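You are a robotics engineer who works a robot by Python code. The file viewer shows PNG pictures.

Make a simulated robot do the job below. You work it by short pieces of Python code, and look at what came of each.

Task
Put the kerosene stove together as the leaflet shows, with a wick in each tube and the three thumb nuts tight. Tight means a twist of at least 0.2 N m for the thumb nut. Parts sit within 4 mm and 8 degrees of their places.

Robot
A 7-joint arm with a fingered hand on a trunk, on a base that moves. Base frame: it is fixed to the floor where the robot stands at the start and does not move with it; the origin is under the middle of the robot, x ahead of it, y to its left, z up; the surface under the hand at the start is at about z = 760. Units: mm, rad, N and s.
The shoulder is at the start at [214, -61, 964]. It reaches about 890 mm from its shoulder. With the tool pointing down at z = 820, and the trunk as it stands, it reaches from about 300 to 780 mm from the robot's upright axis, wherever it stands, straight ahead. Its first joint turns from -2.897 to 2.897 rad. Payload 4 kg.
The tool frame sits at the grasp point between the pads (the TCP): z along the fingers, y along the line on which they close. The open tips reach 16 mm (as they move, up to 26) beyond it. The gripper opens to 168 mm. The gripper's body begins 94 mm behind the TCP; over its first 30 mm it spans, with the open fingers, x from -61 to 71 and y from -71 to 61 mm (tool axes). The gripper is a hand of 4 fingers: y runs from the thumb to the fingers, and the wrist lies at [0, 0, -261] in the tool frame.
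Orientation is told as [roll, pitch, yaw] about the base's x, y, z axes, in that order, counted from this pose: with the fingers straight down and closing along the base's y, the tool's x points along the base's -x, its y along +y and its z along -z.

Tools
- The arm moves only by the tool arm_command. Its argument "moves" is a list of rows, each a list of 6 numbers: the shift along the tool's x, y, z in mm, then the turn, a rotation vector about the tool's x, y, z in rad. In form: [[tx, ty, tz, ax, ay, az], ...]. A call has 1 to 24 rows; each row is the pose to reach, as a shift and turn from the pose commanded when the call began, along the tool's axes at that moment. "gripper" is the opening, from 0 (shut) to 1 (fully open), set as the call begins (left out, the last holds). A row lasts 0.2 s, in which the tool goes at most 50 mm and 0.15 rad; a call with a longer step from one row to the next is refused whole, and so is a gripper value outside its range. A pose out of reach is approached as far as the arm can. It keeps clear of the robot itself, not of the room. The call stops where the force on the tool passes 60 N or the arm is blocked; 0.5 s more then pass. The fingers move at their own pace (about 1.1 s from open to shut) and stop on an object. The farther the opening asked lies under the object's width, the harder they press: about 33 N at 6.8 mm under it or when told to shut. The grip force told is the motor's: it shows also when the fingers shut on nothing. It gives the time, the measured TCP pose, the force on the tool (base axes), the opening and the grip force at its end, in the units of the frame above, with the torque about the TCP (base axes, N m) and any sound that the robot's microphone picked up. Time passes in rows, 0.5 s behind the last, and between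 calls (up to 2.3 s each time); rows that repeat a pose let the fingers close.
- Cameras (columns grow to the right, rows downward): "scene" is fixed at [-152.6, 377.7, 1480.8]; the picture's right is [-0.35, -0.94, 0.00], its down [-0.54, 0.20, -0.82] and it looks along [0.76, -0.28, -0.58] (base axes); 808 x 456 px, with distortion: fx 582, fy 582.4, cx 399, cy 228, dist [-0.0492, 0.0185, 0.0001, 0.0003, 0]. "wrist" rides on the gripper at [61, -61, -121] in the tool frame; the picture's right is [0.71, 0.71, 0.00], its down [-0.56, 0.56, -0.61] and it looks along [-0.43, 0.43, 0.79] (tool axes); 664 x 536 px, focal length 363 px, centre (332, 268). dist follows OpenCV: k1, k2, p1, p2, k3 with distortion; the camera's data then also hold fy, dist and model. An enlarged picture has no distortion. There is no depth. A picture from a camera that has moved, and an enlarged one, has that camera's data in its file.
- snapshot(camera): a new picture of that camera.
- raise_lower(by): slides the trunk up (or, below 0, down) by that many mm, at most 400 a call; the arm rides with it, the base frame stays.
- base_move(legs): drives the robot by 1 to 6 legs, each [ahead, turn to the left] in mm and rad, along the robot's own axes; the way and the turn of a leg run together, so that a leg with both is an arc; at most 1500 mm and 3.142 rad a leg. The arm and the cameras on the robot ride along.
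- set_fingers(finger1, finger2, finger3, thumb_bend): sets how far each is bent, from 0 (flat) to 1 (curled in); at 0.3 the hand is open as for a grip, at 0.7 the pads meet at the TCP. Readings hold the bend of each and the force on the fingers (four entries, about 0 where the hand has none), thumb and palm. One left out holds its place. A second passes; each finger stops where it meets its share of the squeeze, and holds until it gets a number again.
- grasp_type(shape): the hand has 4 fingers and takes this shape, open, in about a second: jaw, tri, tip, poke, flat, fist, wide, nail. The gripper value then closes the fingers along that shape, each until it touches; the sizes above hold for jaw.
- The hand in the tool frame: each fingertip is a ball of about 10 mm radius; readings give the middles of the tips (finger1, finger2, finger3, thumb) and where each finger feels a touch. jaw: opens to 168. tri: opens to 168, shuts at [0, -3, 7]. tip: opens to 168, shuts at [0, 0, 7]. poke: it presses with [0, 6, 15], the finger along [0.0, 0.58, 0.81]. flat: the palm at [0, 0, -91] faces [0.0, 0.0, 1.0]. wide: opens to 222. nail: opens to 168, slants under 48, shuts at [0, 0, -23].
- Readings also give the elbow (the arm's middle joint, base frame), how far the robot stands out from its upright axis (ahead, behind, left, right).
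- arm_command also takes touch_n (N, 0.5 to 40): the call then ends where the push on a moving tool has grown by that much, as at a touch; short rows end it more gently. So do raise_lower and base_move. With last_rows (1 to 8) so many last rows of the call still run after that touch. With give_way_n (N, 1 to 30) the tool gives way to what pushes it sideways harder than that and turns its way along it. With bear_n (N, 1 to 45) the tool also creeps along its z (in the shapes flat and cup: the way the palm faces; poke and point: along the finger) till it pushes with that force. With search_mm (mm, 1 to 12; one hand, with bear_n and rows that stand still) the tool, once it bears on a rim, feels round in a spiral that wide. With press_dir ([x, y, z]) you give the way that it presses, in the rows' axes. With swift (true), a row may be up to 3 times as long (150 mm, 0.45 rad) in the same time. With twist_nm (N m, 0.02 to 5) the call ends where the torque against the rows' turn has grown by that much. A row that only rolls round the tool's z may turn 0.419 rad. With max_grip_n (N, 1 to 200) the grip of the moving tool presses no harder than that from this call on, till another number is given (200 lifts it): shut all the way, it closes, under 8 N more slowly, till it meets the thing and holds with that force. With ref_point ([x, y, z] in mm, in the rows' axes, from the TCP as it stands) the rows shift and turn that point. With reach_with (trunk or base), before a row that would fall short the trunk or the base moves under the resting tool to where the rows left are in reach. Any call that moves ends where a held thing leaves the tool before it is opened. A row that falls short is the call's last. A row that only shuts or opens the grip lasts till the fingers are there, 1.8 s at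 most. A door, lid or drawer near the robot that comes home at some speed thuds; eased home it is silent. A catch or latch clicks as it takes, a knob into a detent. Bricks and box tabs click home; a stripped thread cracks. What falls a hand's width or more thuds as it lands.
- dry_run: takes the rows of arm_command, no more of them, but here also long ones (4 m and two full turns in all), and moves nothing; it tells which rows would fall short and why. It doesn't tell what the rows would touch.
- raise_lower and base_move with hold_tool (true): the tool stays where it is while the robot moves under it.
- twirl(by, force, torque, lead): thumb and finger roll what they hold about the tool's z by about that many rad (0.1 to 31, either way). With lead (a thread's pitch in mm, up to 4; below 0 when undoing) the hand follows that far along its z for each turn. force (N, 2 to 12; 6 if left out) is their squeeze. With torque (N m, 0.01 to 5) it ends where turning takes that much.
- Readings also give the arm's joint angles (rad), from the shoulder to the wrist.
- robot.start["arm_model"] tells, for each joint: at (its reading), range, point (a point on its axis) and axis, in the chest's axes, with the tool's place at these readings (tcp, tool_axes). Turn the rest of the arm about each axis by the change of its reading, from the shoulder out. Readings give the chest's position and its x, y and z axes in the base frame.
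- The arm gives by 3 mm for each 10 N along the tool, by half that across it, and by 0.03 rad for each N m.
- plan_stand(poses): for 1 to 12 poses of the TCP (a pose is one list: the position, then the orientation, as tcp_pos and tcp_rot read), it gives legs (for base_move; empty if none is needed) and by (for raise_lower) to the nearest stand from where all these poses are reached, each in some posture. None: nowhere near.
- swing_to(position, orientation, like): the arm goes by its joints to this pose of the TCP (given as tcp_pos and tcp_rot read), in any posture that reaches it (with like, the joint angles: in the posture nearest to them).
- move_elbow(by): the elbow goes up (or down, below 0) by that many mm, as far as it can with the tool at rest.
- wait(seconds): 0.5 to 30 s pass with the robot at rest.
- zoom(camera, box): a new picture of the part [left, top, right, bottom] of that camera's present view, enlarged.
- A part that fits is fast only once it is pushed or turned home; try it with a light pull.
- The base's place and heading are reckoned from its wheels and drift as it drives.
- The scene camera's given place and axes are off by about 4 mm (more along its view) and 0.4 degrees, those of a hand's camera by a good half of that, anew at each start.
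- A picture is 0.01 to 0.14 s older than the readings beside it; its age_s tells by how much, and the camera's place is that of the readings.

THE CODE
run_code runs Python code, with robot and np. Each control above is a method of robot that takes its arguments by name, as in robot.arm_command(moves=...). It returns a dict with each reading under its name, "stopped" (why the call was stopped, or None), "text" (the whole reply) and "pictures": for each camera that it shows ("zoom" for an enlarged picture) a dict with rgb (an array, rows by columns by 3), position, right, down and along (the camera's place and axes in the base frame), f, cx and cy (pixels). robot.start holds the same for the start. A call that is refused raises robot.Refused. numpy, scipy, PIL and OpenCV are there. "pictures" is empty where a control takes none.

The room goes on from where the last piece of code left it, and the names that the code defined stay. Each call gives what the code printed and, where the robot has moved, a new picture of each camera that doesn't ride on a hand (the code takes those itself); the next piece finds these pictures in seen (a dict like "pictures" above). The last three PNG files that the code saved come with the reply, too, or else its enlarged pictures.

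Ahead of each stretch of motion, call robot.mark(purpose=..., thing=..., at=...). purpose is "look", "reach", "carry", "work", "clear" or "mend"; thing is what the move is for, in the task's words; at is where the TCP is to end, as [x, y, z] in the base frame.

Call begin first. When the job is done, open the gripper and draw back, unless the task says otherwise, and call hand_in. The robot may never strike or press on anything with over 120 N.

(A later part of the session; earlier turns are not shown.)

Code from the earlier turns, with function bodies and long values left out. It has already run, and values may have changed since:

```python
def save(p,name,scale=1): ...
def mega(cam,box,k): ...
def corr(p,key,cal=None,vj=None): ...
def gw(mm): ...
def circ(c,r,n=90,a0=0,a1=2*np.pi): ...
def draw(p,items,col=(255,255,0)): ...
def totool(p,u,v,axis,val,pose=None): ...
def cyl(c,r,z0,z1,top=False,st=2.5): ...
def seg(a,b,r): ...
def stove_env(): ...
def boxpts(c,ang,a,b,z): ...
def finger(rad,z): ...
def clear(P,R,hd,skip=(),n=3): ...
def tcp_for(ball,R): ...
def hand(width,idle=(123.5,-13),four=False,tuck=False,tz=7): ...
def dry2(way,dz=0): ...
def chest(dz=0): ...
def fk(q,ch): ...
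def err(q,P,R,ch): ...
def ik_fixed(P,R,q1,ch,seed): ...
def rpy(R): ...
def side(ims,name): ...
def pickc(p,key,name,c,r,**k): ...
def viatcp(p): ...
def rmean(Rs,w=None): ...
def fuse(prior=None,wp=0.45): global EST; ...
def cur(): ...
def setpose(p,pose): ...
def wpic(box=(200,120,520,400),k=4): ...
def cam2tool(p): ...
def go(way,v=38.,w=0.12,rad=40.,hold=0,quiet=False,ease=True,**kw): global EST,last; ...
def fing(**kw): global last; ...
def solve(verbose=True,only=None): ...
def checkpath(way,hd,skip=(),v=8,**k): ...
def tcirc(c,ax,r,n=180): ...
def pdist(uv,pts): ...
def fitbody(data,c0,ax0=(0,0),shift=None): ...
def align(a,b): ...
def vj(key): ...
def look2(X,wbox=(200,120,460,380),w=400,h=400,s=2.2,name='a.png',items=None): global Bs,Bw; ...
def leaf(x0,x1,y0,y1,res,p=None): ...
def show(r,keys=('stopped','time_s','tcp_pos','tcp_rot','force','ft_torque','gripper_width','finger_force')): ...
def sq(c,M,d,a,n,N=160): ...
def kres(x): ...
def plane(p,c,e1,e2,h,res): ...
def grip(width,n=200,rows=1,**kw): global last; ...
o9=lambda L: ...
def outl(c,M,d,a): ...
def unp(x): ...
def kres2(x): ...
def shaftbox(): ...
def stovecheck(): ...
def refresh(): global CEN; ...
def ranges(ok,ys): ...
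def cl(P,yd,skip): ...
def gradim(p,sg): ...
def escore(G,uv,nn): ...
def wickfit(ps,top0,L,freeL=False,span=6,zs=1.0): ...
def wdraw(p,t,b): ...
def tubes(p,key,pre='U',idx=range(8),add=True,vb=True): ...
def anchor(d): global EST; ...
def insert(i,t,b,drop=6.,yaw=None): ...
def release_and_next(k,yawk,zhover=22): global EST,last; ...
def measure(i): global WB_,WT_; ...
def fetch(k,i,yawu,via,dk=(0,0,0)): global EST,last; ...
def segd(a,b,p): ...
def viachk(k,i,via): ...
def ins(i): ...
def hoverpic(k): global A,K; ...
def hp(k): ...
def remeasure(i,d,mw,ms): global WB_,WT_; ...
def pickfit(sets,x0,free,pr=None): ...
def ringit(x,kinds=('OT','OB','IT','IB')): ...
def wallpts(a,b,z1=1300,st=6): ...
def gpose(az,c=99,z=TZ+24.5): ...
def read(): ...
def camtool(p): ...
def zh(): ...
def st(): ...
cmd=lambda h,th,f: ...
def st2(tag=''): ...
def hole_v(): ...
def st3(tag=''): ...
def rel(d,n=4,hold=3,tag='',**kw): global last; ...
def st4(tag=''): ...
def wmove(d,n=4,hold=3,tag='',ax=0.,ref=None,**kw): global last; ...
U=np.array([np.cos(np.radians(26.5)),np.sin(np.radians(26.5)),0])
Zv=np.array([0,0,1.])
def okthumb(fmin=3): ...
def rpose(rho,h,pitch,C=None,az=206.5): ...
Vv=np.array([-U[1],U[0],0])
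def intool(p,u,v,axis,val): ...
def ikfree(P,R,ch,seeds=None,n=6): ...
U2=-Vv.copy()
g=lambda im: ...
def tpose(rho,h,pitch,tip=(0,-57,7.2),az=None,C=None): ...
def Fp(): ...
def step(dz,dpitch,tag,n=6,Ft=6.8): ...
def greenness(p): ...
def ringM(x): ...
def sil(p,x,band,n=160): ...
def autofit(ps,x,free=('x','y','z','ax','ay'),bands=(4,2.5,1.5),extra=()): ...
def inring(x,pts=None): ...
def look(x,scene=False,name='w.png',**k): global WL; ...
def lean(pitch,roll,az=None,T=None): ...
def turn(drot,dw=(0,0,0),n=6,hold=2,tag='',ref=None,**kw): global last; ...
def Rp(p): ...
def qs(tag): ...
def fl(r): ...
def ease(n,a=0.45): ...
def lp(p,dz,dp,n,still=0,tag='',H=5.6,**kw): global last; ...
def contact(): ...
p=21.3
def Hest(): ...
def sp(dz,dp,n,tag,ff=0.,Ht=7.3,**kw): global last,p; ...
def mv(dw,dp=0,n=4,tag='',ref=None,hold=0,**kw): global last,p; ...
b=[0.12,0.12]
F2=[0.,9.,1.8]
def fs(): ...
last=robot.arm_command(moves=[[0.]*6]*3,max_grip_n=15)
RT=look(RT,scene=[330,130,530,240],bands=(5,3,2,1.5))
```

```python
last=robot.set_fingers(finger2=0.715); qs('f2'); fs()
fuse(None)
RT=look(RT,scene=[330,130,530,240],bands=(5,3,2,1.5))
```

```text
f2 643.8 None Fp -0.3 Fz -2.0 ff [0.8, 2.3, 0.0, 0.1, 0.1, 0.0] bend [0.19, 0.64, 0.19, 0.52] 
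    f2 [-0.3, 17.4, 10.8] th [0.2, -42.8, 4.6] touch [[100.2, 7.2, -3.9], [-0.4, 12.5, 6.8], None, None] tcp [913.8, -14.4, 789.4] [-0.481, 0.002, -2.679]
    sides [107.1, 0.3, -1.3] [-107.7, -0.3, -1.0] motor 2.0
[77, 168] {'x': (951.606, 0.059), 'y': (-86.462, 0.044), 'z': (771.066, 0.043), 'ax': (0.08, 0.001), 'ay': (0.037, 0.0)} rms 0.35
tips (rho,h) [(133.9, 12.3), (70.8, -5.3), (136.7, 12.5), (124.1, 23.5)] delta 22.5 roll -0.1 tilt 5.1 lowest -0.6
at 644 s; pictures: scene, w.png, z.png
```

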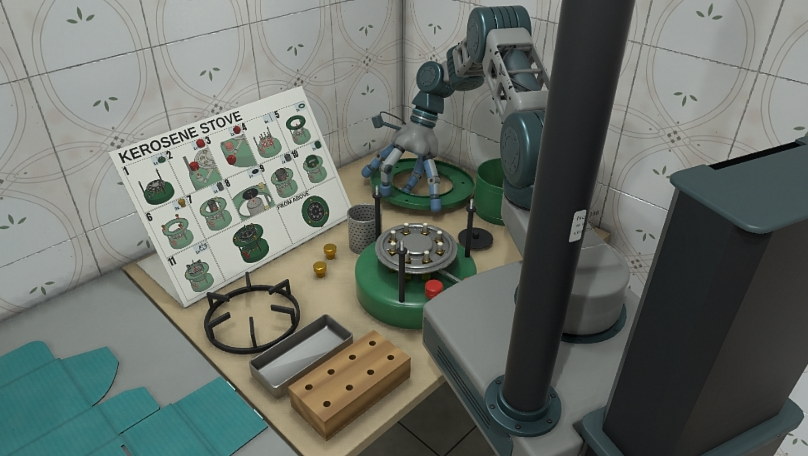

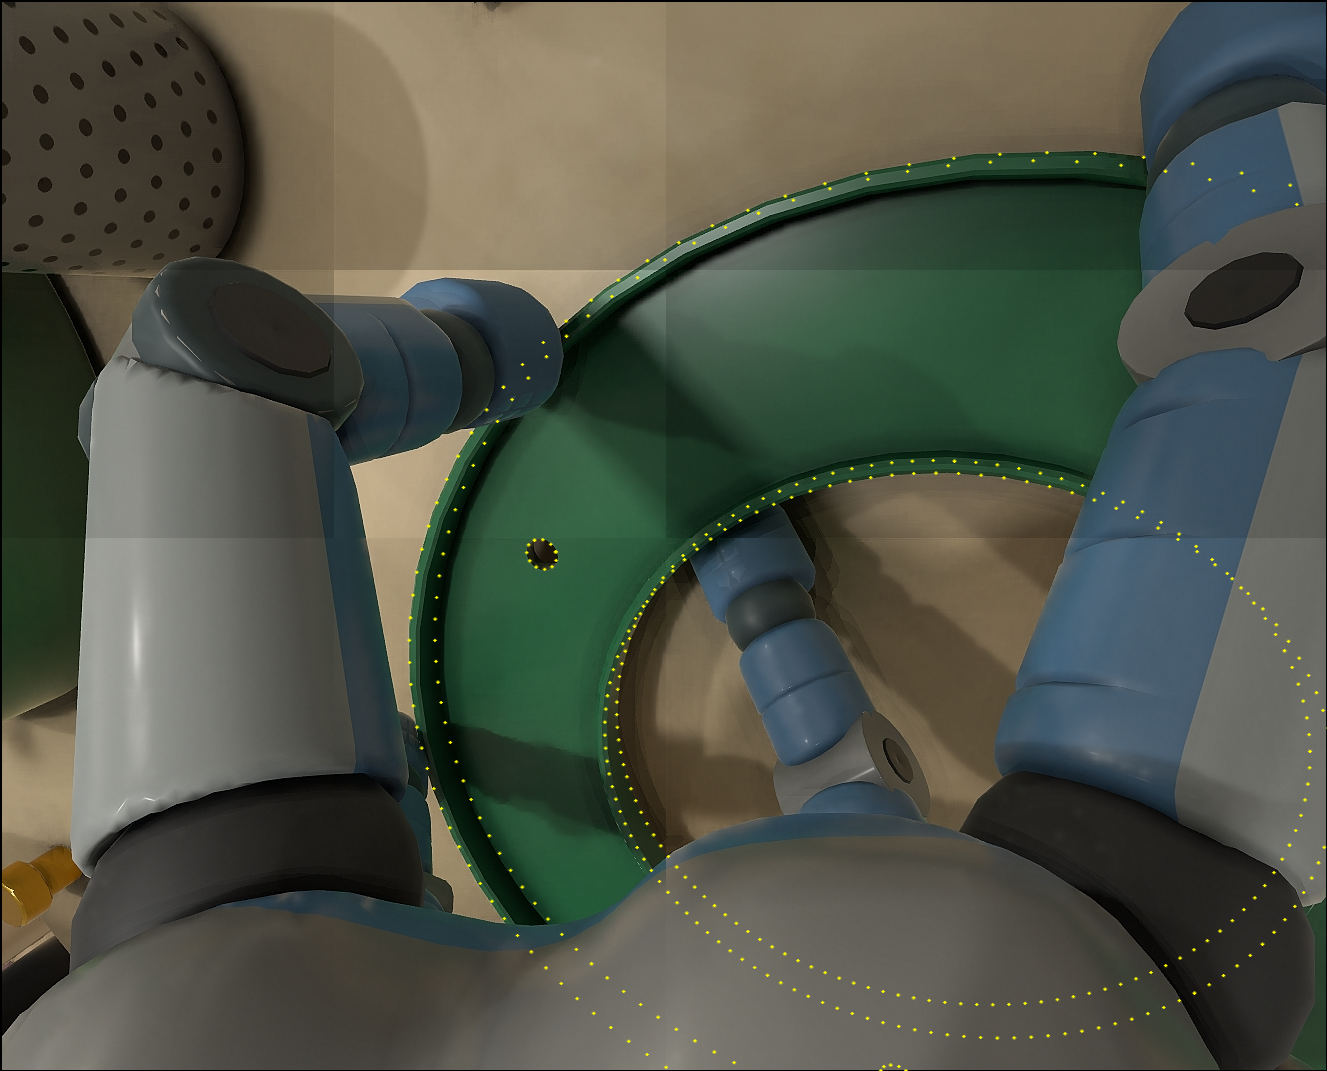

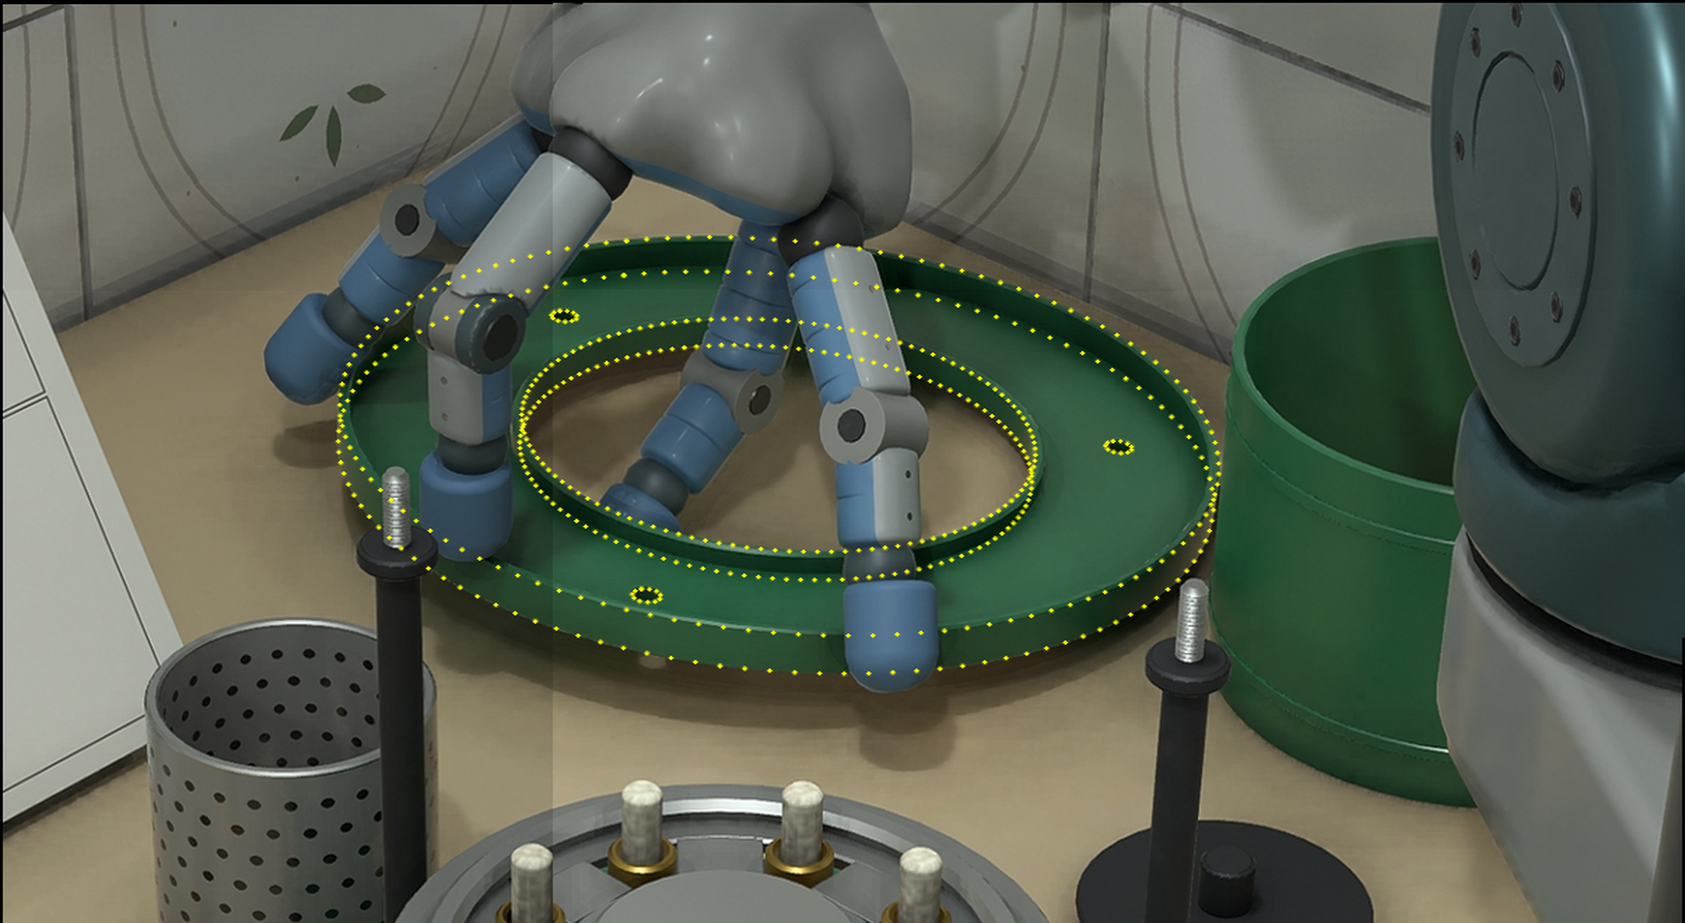

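```python
last=robot.wait(seconds=1.0); qs('w'); fs(); print(last['text'])
```

```text
w 644.8 None Fp -0.3 Fz -2.2 ff [0.8, 2.8, 0.2, 0.1, 0.0, 0.1] bend [0.19, 0.64, 0.19, 0.52] 
    f2 [-0.3, 17.4, 10.8] th [0.2, -42.8, 4.6] touch [[99.5, 6.7, -3.8], [-0.3, 12.2, 8.4], None, None] tcp [913.8, -14.5, 789.5] [-0.481, 0.002, -2.679]
    sides [107.1, 0.3, -1.3] [-107.7, -0.3, -1.0] motor 1.9
time_s: 644.8
tcp_pos: [913.8, -14.5, 789.5]
tcp_rot: [-0.481, 0.002, -2.679]
force: [-0.5, -1.0, -1.2]
mean force: [0.53, -0.12, -2.16]
ft_torque: [0.0, 0.01, 0.05]
gripper_width: 101.3
finger_force: 1.9
shape: fingers
bend: [0.19, 0.64, 0.19, 0.52]
finger forces: [0.8, 2.8, 0.2, 0.1, 0.0, 0.1]
fingertips: [[107.1, 0.3, -1.3], [-0.3, 17.4, 10.8], [-107.7, -0.3, -1.0], [0.2, -42.8, 4.6]]
touch: [[99.5, 6.7, -3.8], [-0.3, 12.2, 8.4], -, -]
joint angles: [0.281, -0.042, 1.063, 1.272, -0.733, 0.97, 1.532]
elbow: [748.2, -138.3, 1179.9]
trunk travel left (down, up): [-567.0, 23.0]
robot x, y, heading: [277.8, -73.4, 0.079]
stands out: [752.0, 260.0, 267.0, 267.0]
chest position: [279.9, -71.7, 1082.1]
chest axes: [[0.9967, 0.0814, -0.0002], [-0.0814, 0.9967, 0.0], [0.0002, 0.0, 1.0]]
stops so far: 3, the hardest at 104 N
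at 645 s; pictures: scene
```

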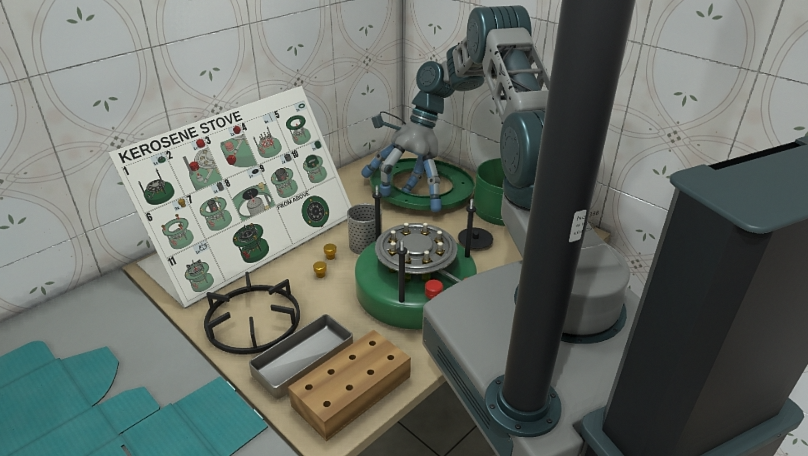

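```python
last=robot.arm_command(moves=[[0.]*6],max_grip_n=33); qs('g33'); fs()
last=robot.set_fingers(thumb_bend=0.543); qs('thumb'); fs()
fuse(None)
RT=look(RT,scene=[330,130,530,240],bands=(5,3,2,1.5))
```

```text
g33 645.4 None Fp -0.6 Fz -1.7 ff [1.4, 4.1, 0.3, 0.1, 0.0, 0.1] bend [0.2, 0.64, 0.19, 0.52] 
    f2 [0.1, 17.3, 11.6] th [0.2, -42.8, 4.6] touch [[100.1, 6.3, -3.0], [-0.1, 13.5, 11.8], None, None] tcp [913.9, -14.6, 789.8] [-0.481, 0.002, -2.679]
    sides [106.9, -0.4, 0.1] [-107.7, -0.3, -1.0] motor 2.8
thumb 646.2 None Fp -0.8 Fz -0.7 ff [1.2, 5.4, 0.9, 0.0, 0.0, 0.0] bend [0.19, 0.64, 0.19, 0.54] 
    f2 [0.1, 17.3, 11.6] th [-0.4, -44.0, 5.8] touch [[100.2, 5.5, -2.8], [0.1, 14.5, 12.7], [-99.0, 5.7, -2.6], None] tcp [913.8, -14.6, 789.9] [-0.481, 0.002, -2.679]
    sides [106.9, -0.4, 0.1] [-108.1, 0.0, 0.2] motor 3.7
[74, 168] {'x': (950.814, 0.06), 'y': (-85.798, 0.045), 'z': (770.675, 0.044), 'ax': (0.078, 0.001), 'ay': (0.033, 0.0)} rms 0.36
tips (rho,h) [(134.0, 12.3), (70.2, -4.7), (136.3, 12.8), (124.5, 24.3)] delta 22.7 roll -0.2 tilt 4.9 lowest -0.6
at 646 s; pictures: scene, w.png, z.png
```

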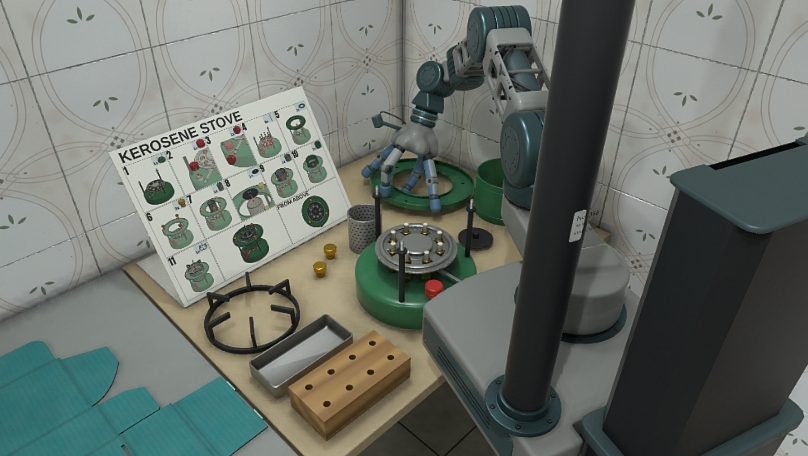

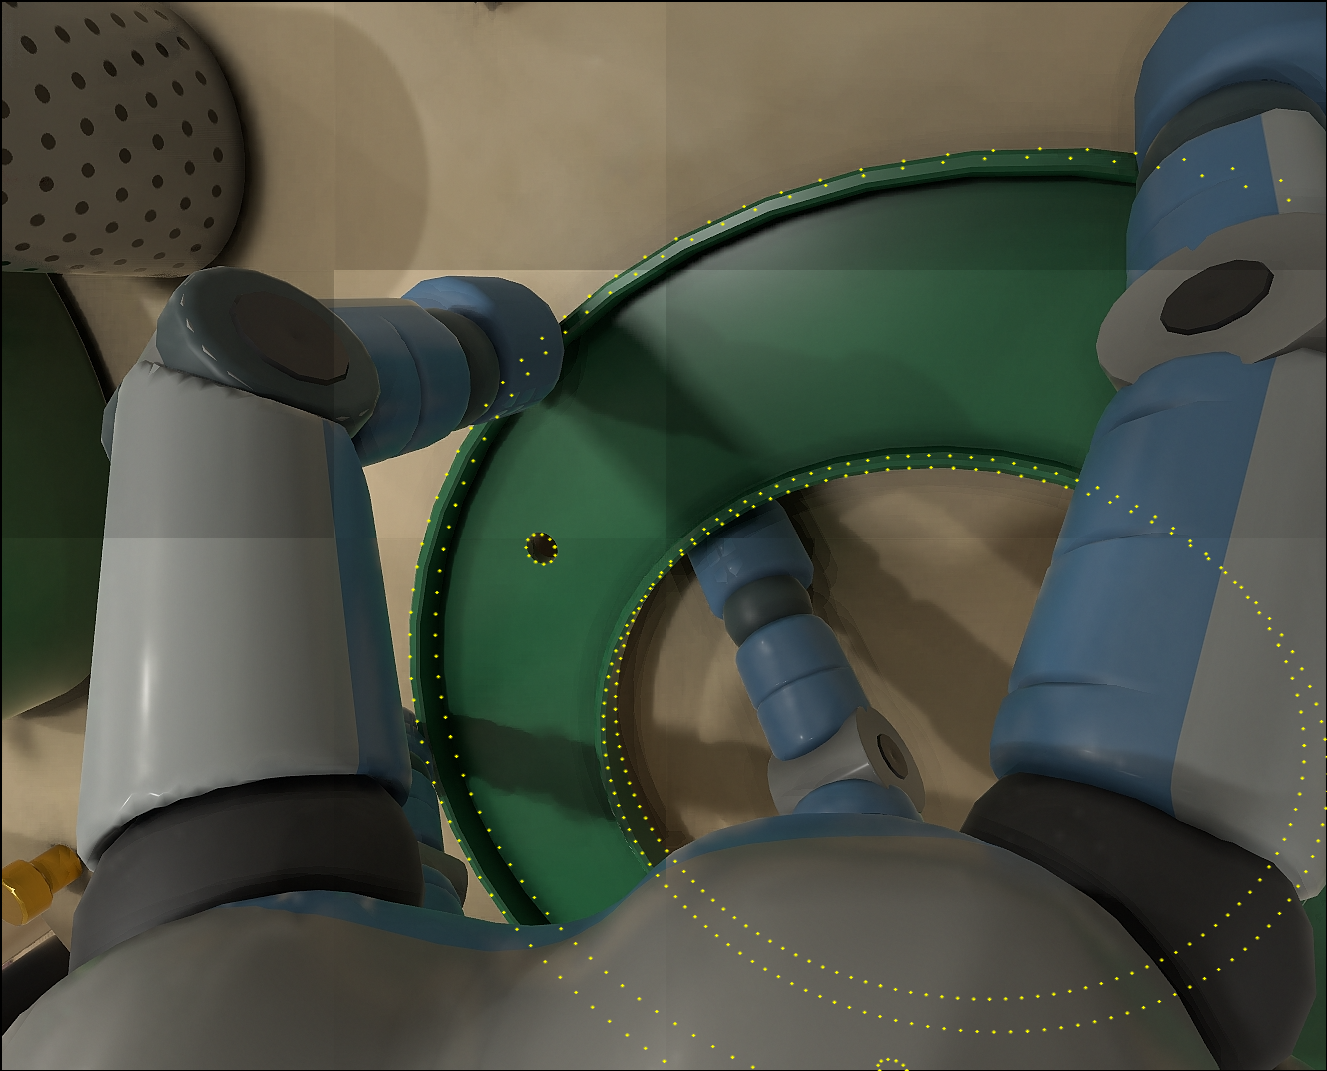

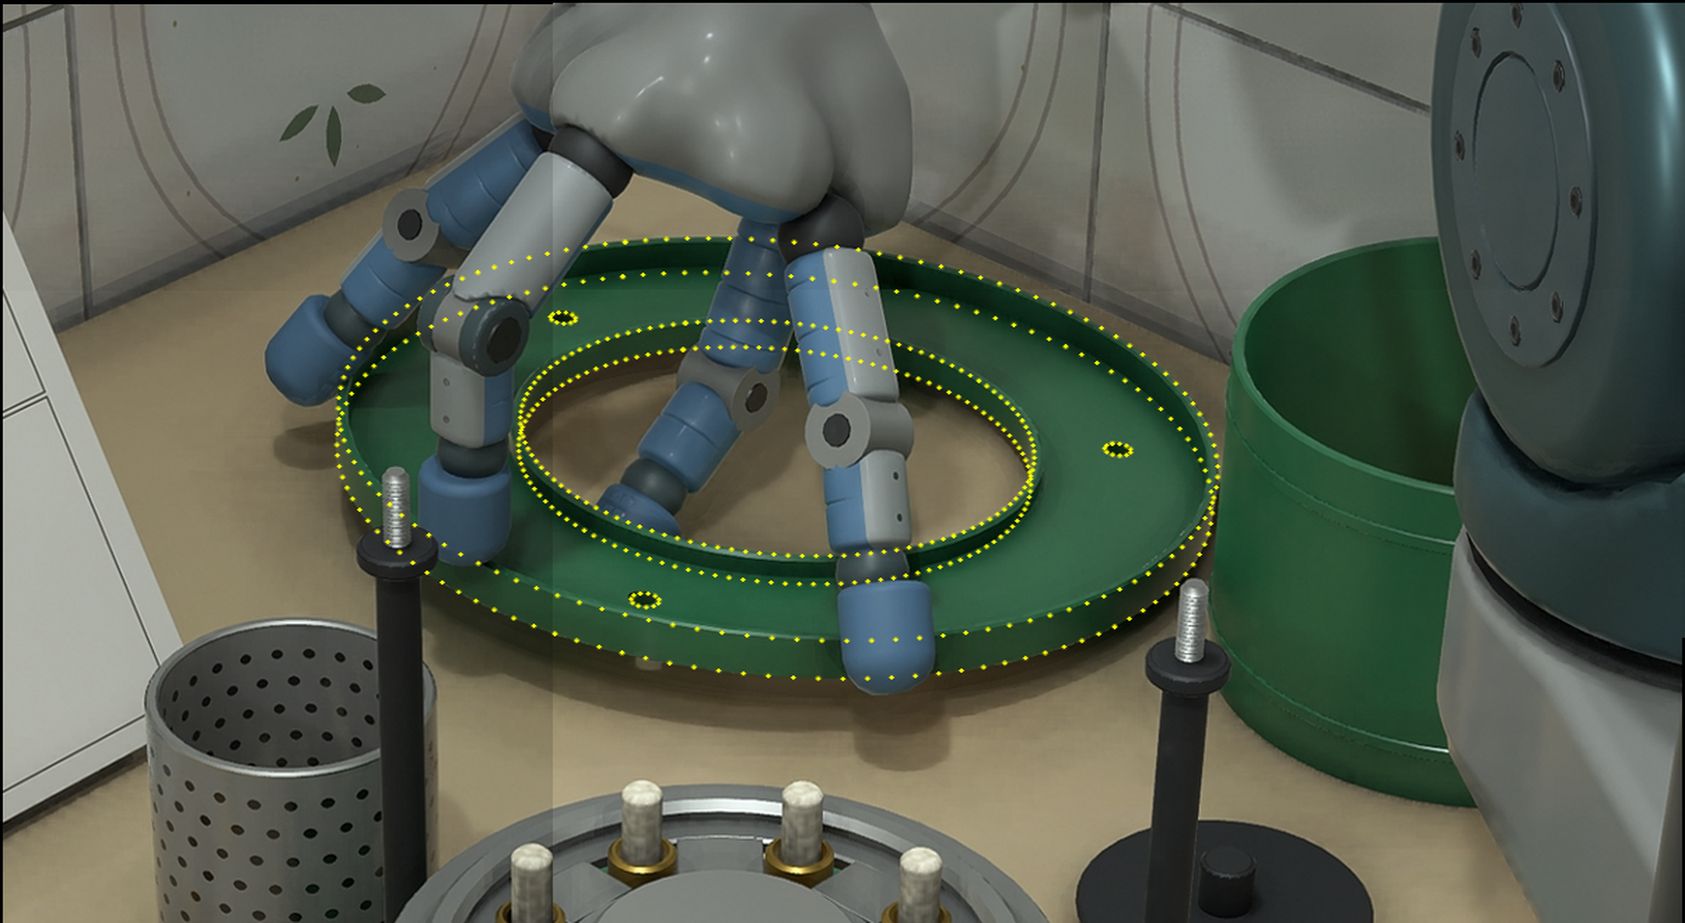

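```python
last=robot.set_fingers(finger2=0.82); qs('f2'); fs()
fuse(None)
RT=look(RT,scene=[330,130,530,240],bands=(7,5,3,2,1.5))
```

```text
f2 647.4 None Fp -0.5 Fz -0.5 ff [0.0, 0.0, 0.1, 0.0, 0.0, 0.0] bend [0.2, 0.71, 0.19, 0.54] 
    f2 [-0.4, 6.6, 5.9] th [-0.4, -44.0, 5.8] touch None tcp [913.2, -14.3, 789.3] [-0.481, 0.0, -2.681]
    sides [106.9, 0.4, 0.1] [-108.4, -0.2, 0.0] motor 0.1
[80, 193] {'x': (941.912, 0.057), 'y': (-77.613, 0.046), 'z': (760.294, 0.044), 'ax': (-0.0, 0.001), 'ay': (-0.002, 0.0)} rms 0.45
tips (rho,h) [(129.8, 29.2), (66.7, 21.4), (126.6, 29.9), (111.4, 44.9)] delta 27.6 roll -0.1 tilt 0.1 lowest -0.7
at 647 s; pictures: scene, w.png, z.png
```

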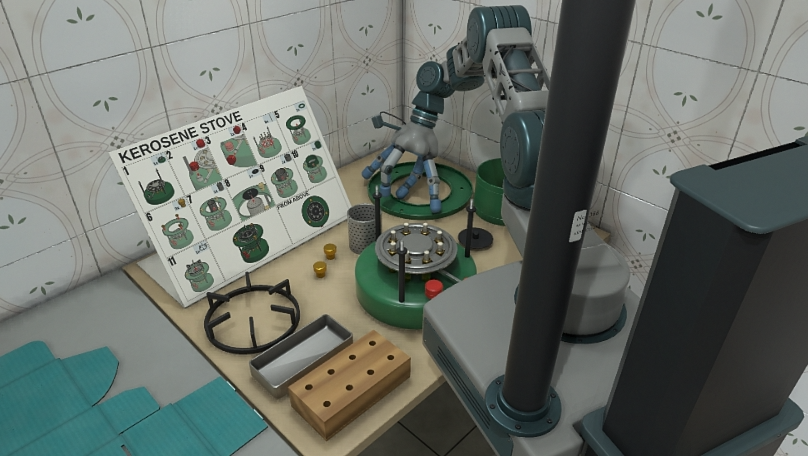

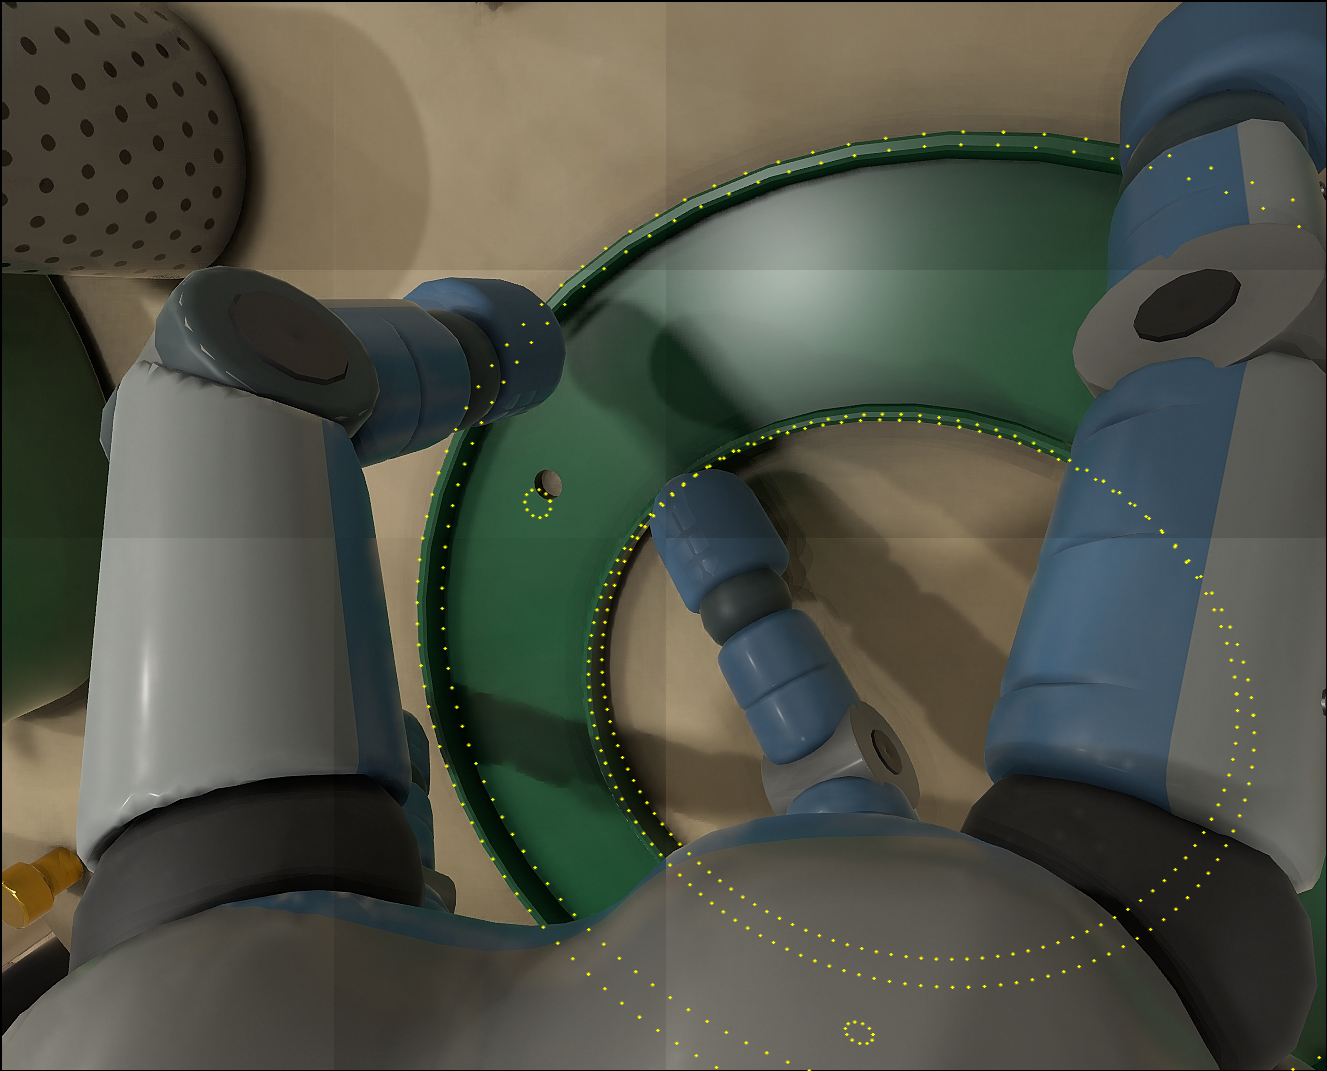

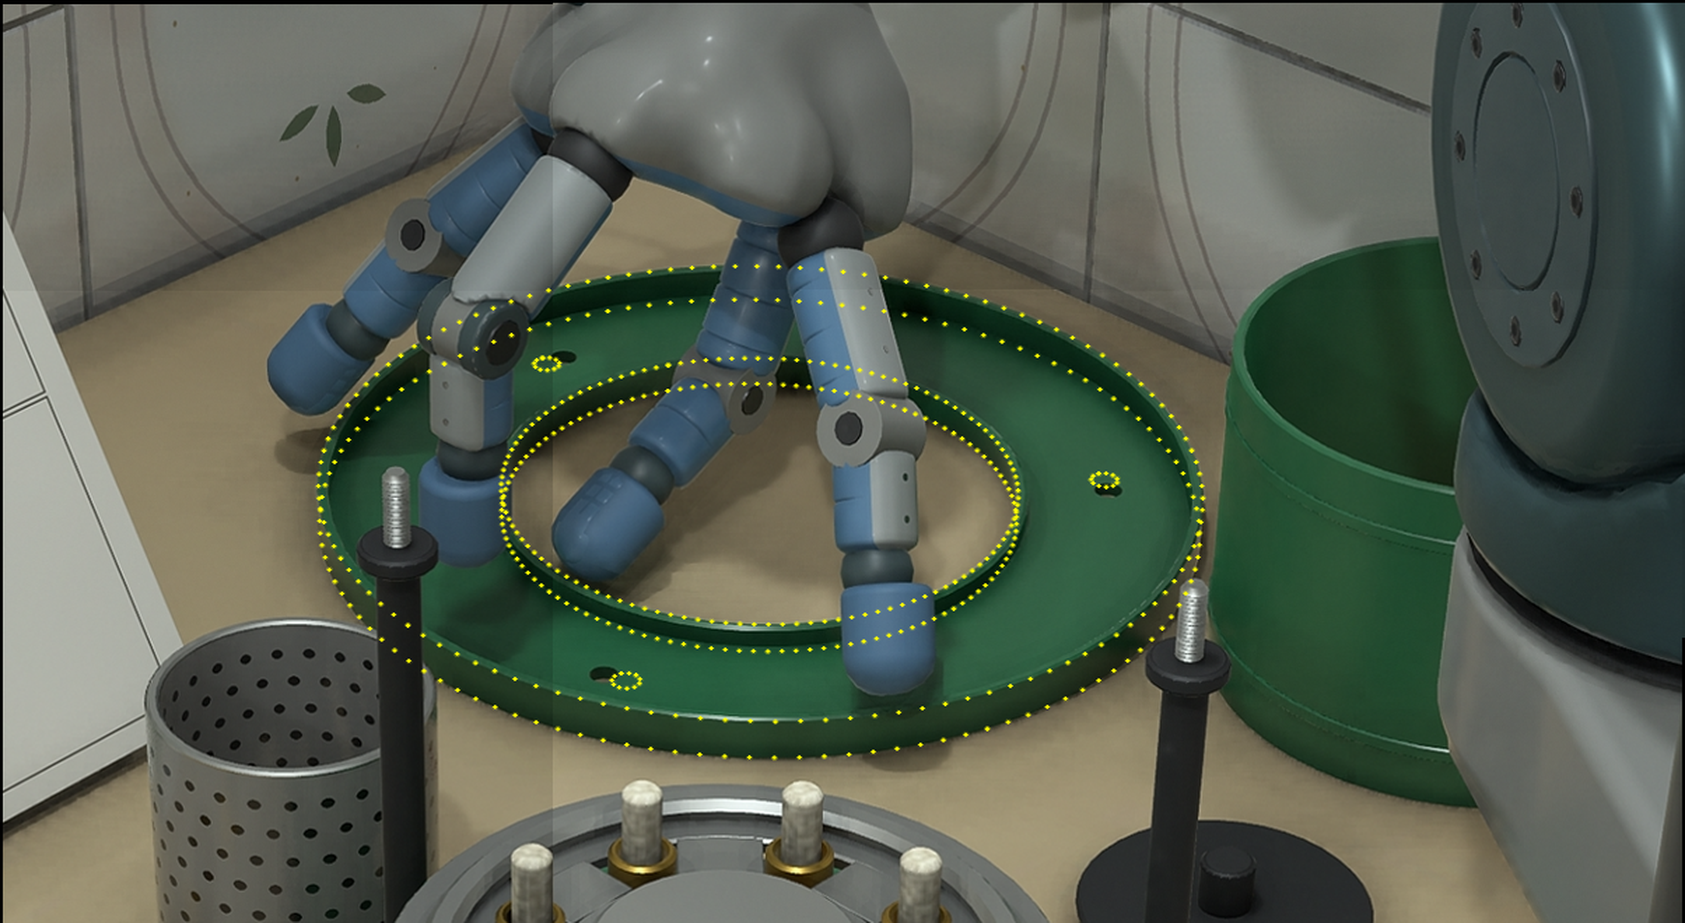

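```python
def uv(u,v,z=0.): return u*U+v*Vv+z*Zv
def hookpose(u,v,az,pit,h2=15.):
    C=uv(u,v); P,R=rpose(75.5,h2,pit,C,az); return P-R@np.array([0,4,3.]),R
q0=np.array(last['joint angles']); print('chest',chest()[0], 'trunk',last.get('trunk travel left (down, up)'))
for (u,v,az) in [(813,-537,116.5),(813,-500,116.5),(813,-490,96.5),(813,-490,76.5),(800,-480,116.5),(790,-470,116.5),(790,-470,96.5)]:
    out=[]
    for pit in (30,34,38,42,46,52,58):
        P,R=hookpose(u,v,az,pit); e,q=ikfree(P,R,chest(),n=3); out.append('%d:%.1f'%(pit,e))
    print(u,v,az,out,np.round(q,2))
s=corr(mega('scene',[440,140,560,250],6),'S')
DR=uv(620,-567)
v_=dict(s); v_['rgb']=draw(s,[circ(np.r_[DR[:2],853],68.3),circ(np.r_[DR[:2],760.3],68.3)]); save(v_,'z.png',1.3)
```

```text
chest [ 279.7  -71.7 1082.1] trunk [-567.0, 23.0]
813 -537 116.5 ['30:0.0', '34:10.7', '38:22.0', '42:33.2', '46:44.4', '52:60.9', '58:77.7'] [ 0.43  0.04  1.49  0.8  -1.47  0.92  2.01]
813 -500 116.5 ['30:0.0', '34:0.0', '38:7.0', '42:17.7', '46:28.3', '52:44.3', '58:61.0'] [ 0.39  0.04  1.49  0.83 -1.47  0.9   2.02]
813 -490 96.5 ['30:0.0', '34:0.0', '38:0.0', '42:0.8', '46:0.0', '52:3.3', '58:15.6'] [ 0.43  0.01  1.6   0.66 -1.47  0.7   2.25]
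813 -490 76.5 ['30:0.0', '34:0.0', '38:0.0', '42:0.0', '46:0.0', '52:0.0', '58:0.0'] [ 0.37  0.12  1.34  1.25 -1.15  0.41  1.98]
800 -480 116.5 ['30:0.0', '34:0.0', '38:0.0', '42:2.9', '46:13.4', '52:29.4', '58:46.3'] [ 0.38  0.04  1.49  0.88 -1.47  0.9   2.  ]
790 -470 116.5 ['30:0.0', '34:0.0', '38:0.0', '42:0.0', '46:4.1', '52:20.3', '58:37.5'] [ 0.38  0.04  1.48  0.91 -1.47  0.91  1.99]
790 -470 96.5 ['30:0.0', '34:0.0', '38:0.0', '42:0.0', '46:0.0', '52:0.0', '58:0.2'] [ 0.24  0.28  1.55  0.84 -1.46  0.76  2.13]
at 647 s; pictures: z.png
```

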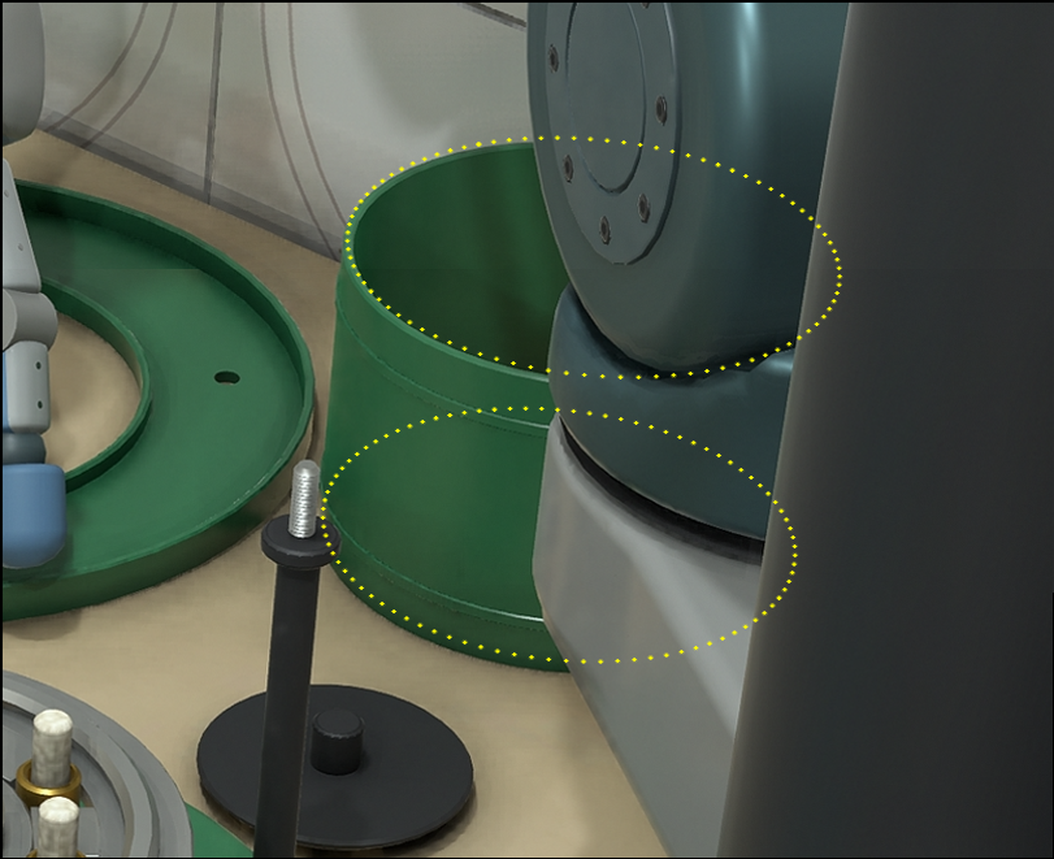

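```python
RT['yaw']=0.24; RT.update(ax=0,ay=0,z=760.1)
RC=np.array([RT['x'],RT['y'],760.7]); print(RC@U,RC@Vv)
T=np.array([0,-51.6,7.2])
Cp=RC+1.5*U*0   # thumb goes a little to the -U side so the ring drifts clear of the drum
Pa,Ra=tpose(137.5,12.5,21.3,tip=T); Pa=Pa-2.0*U
Pm,Rm_=tpose(134,34,23,tip=T)
robot.mark(purpose='mend',thing='top ring',at=fl(Pa))
last=robot.set_fingers(finger1=0.0,finger2=0.87,finger3=0.0,thumb_bend=0.505); qs('set'); fs()
fuse(None)
go([(Pm,Rm_),(Pa,Ra)],v=8,w=0.05,rad=8,max_grip_n=200,touch_n=4); st4('over'); p=21.3
RT=look(RT,scene=[330,130,530,240],free=('x','y'),bands=(4,2.5,1.5))
```

```text
808.318548347439 -489.7371520714148
set 648.7 None Fp -0.0 Fz -0.1 ff [0.1, 0.1, 0.1, 0.0, 0.0, 0.0] bend [0.07, 0.83, 0.0, 0.5] 
    f2 [-0.3, -12.9, -14.8] th [0.9, -50.8, 7.8] touch None tcp [913.2, -14.3, 789.3] [-0.481, 0.0, -2.681]
    sides [122.4, 0.0, -11.5] [-128.4, -0.2, -16.2] motor 0.0
est [903.41   0.24 759.53] [-0.371, -0.003, -2.675] stopped=None | time_s=650.7 | force=[0.9, 0.3, 0.3] | ft_torque=[0.02, -0.01, 0.05] | gripper_width=118.3 | finger_force=0.3
over 650.7 None Fy 0.1 Fz 0.3 ff [0.1, 0.1, 0.0, 0.1, 0.0, 0.1] motor 0.3 w 118.3 bend [0.07, 0.87, 0.0, 0.5]
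    tips [[122.4, 0.0, -11.5], [0.4, -16.8, -23.3], [-128.4, -0.2, -16.2], [0.9, -50.8, 7.8]] touch None
    radial [ 83.1  94.1  80.7 137. ] height [ 9.7 27.1 14.9 10.5] tcp [903.4   0.2 759.5] [-0.37 -0.   -2.67]
[68, 181] {'x': (942.569, 0.072), 'y': (-77.572, 0.047)} rms 0.54
tips (rho,h) [(147.9, 9.8), (94.3, 27.2), (152.0, 15.0), (137.3, 10.6)] delta 21.3 roll -0.2 tilt 0.0 lowest -0.6
at 651 s; pictures: scene, w.png, z.png
```

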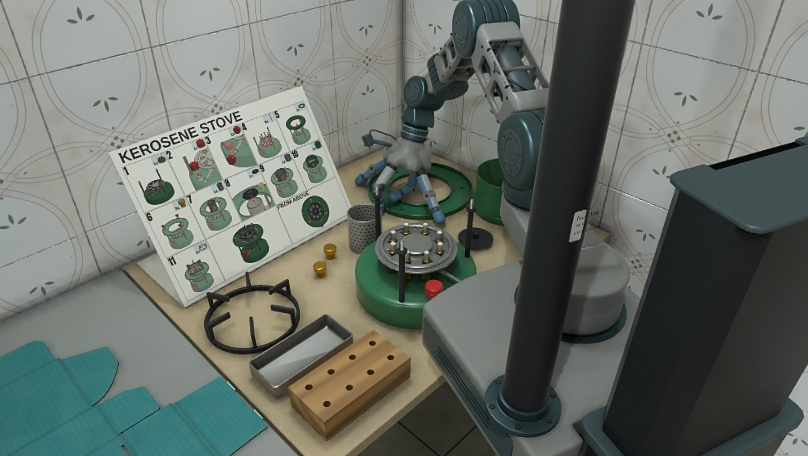

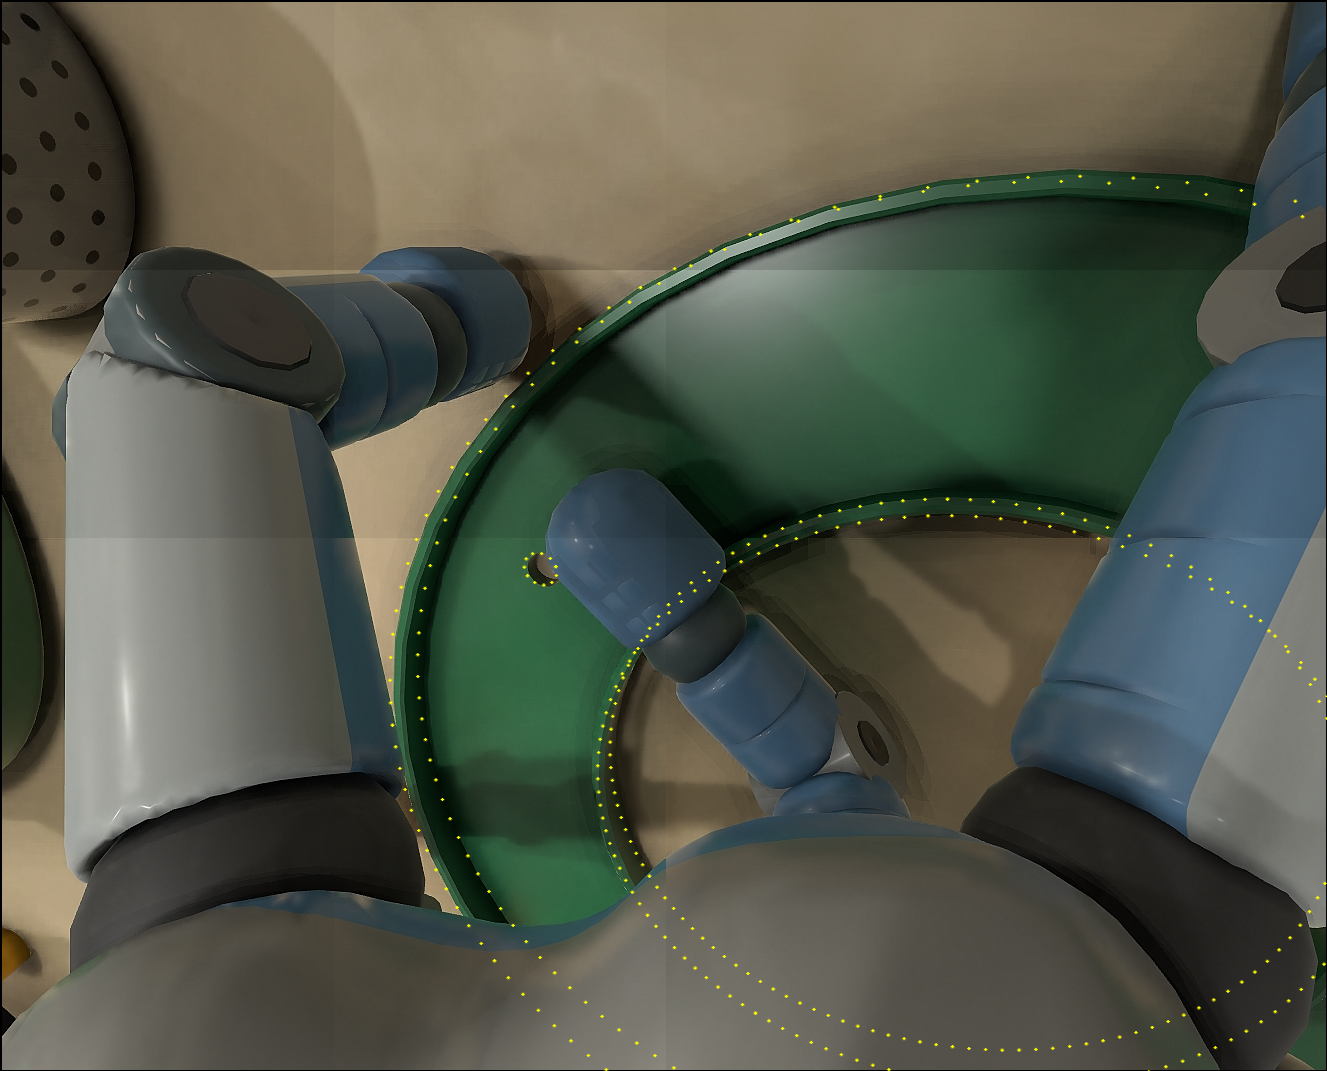

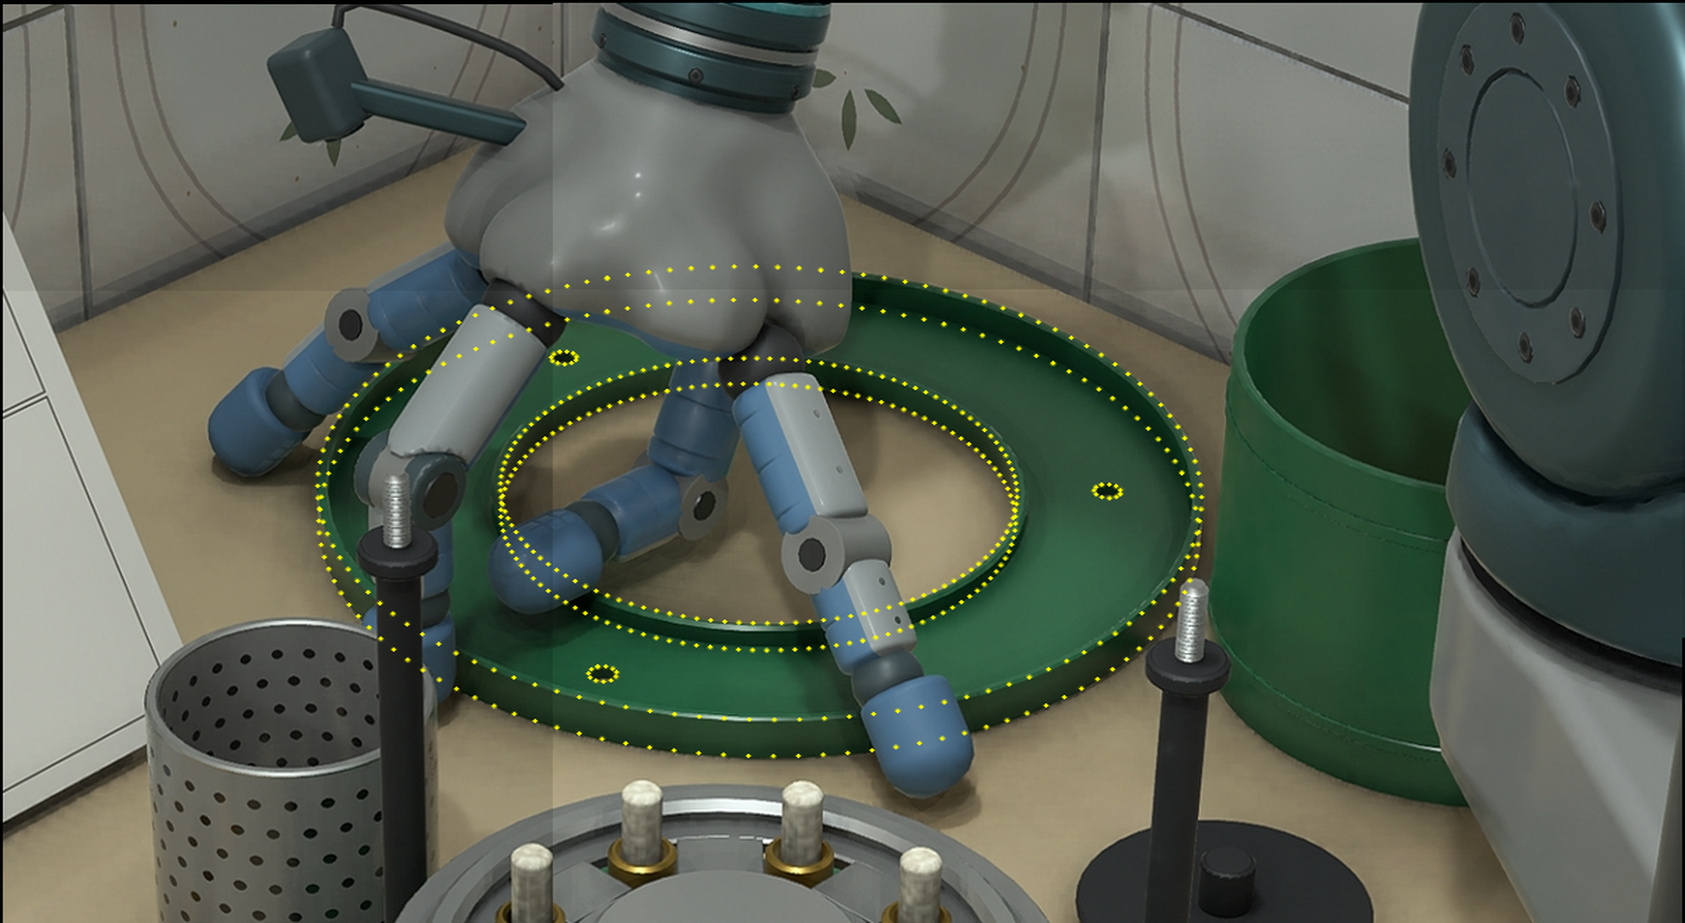

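```python
last=robot.set_fingers(finger1=0.0); fs()
for i in range(5):
    if last['fingertips'][0][0]>=127.5: break
    last=robot.wait(seconds=1.0); fs()
fuse(None)
if last['fingertips'][0][0]>=127.5:
    P,R=cur(); tgt=P+53.5*U2+4.5*U
    robot.mark(purpose='work',thing='top ring',at=fl(tgt))
    go([(tgt,Rp(21.3))],v=3.0,touch_n=6,ease=False); st4('slid')
    RT['x'],RT['y']=uv(813,-536)[:2]
    RT=look(RT,scene=[330,130,530,240],free=('x','y'),bands=(7,4,2.5,1.5))
    RC=np.array([RT['x'],RT['y'],760.7]); print('u,v',RC@U,RC@Vv,'tcp u',cur()[0]@U); st4('')
```

```text
sides [125.8, 0.1, -15.2] [-128.4, -0.2, -16.2] motor 0.1
    sides [125.8, 0.1, -15.2] [-128.4, -0.2, -16.2] motor 0.0
    sides [125.8, 0.1, -15.2] [-128.4, -0.2, -16.2] motor 0.1
    sides [125.8, 0.1, -15.2] [-128.4, -0.2, -16.2] motor 0.0
    sides [125.8, 0.1, -15.2] [-128.4, -0.2, -16.2] motor 0.0
    sides [125.8, 0.1, -15.2] [-128.4, -0.2, -16.2] motor 0.1
at 657 s; pictures: scene
```

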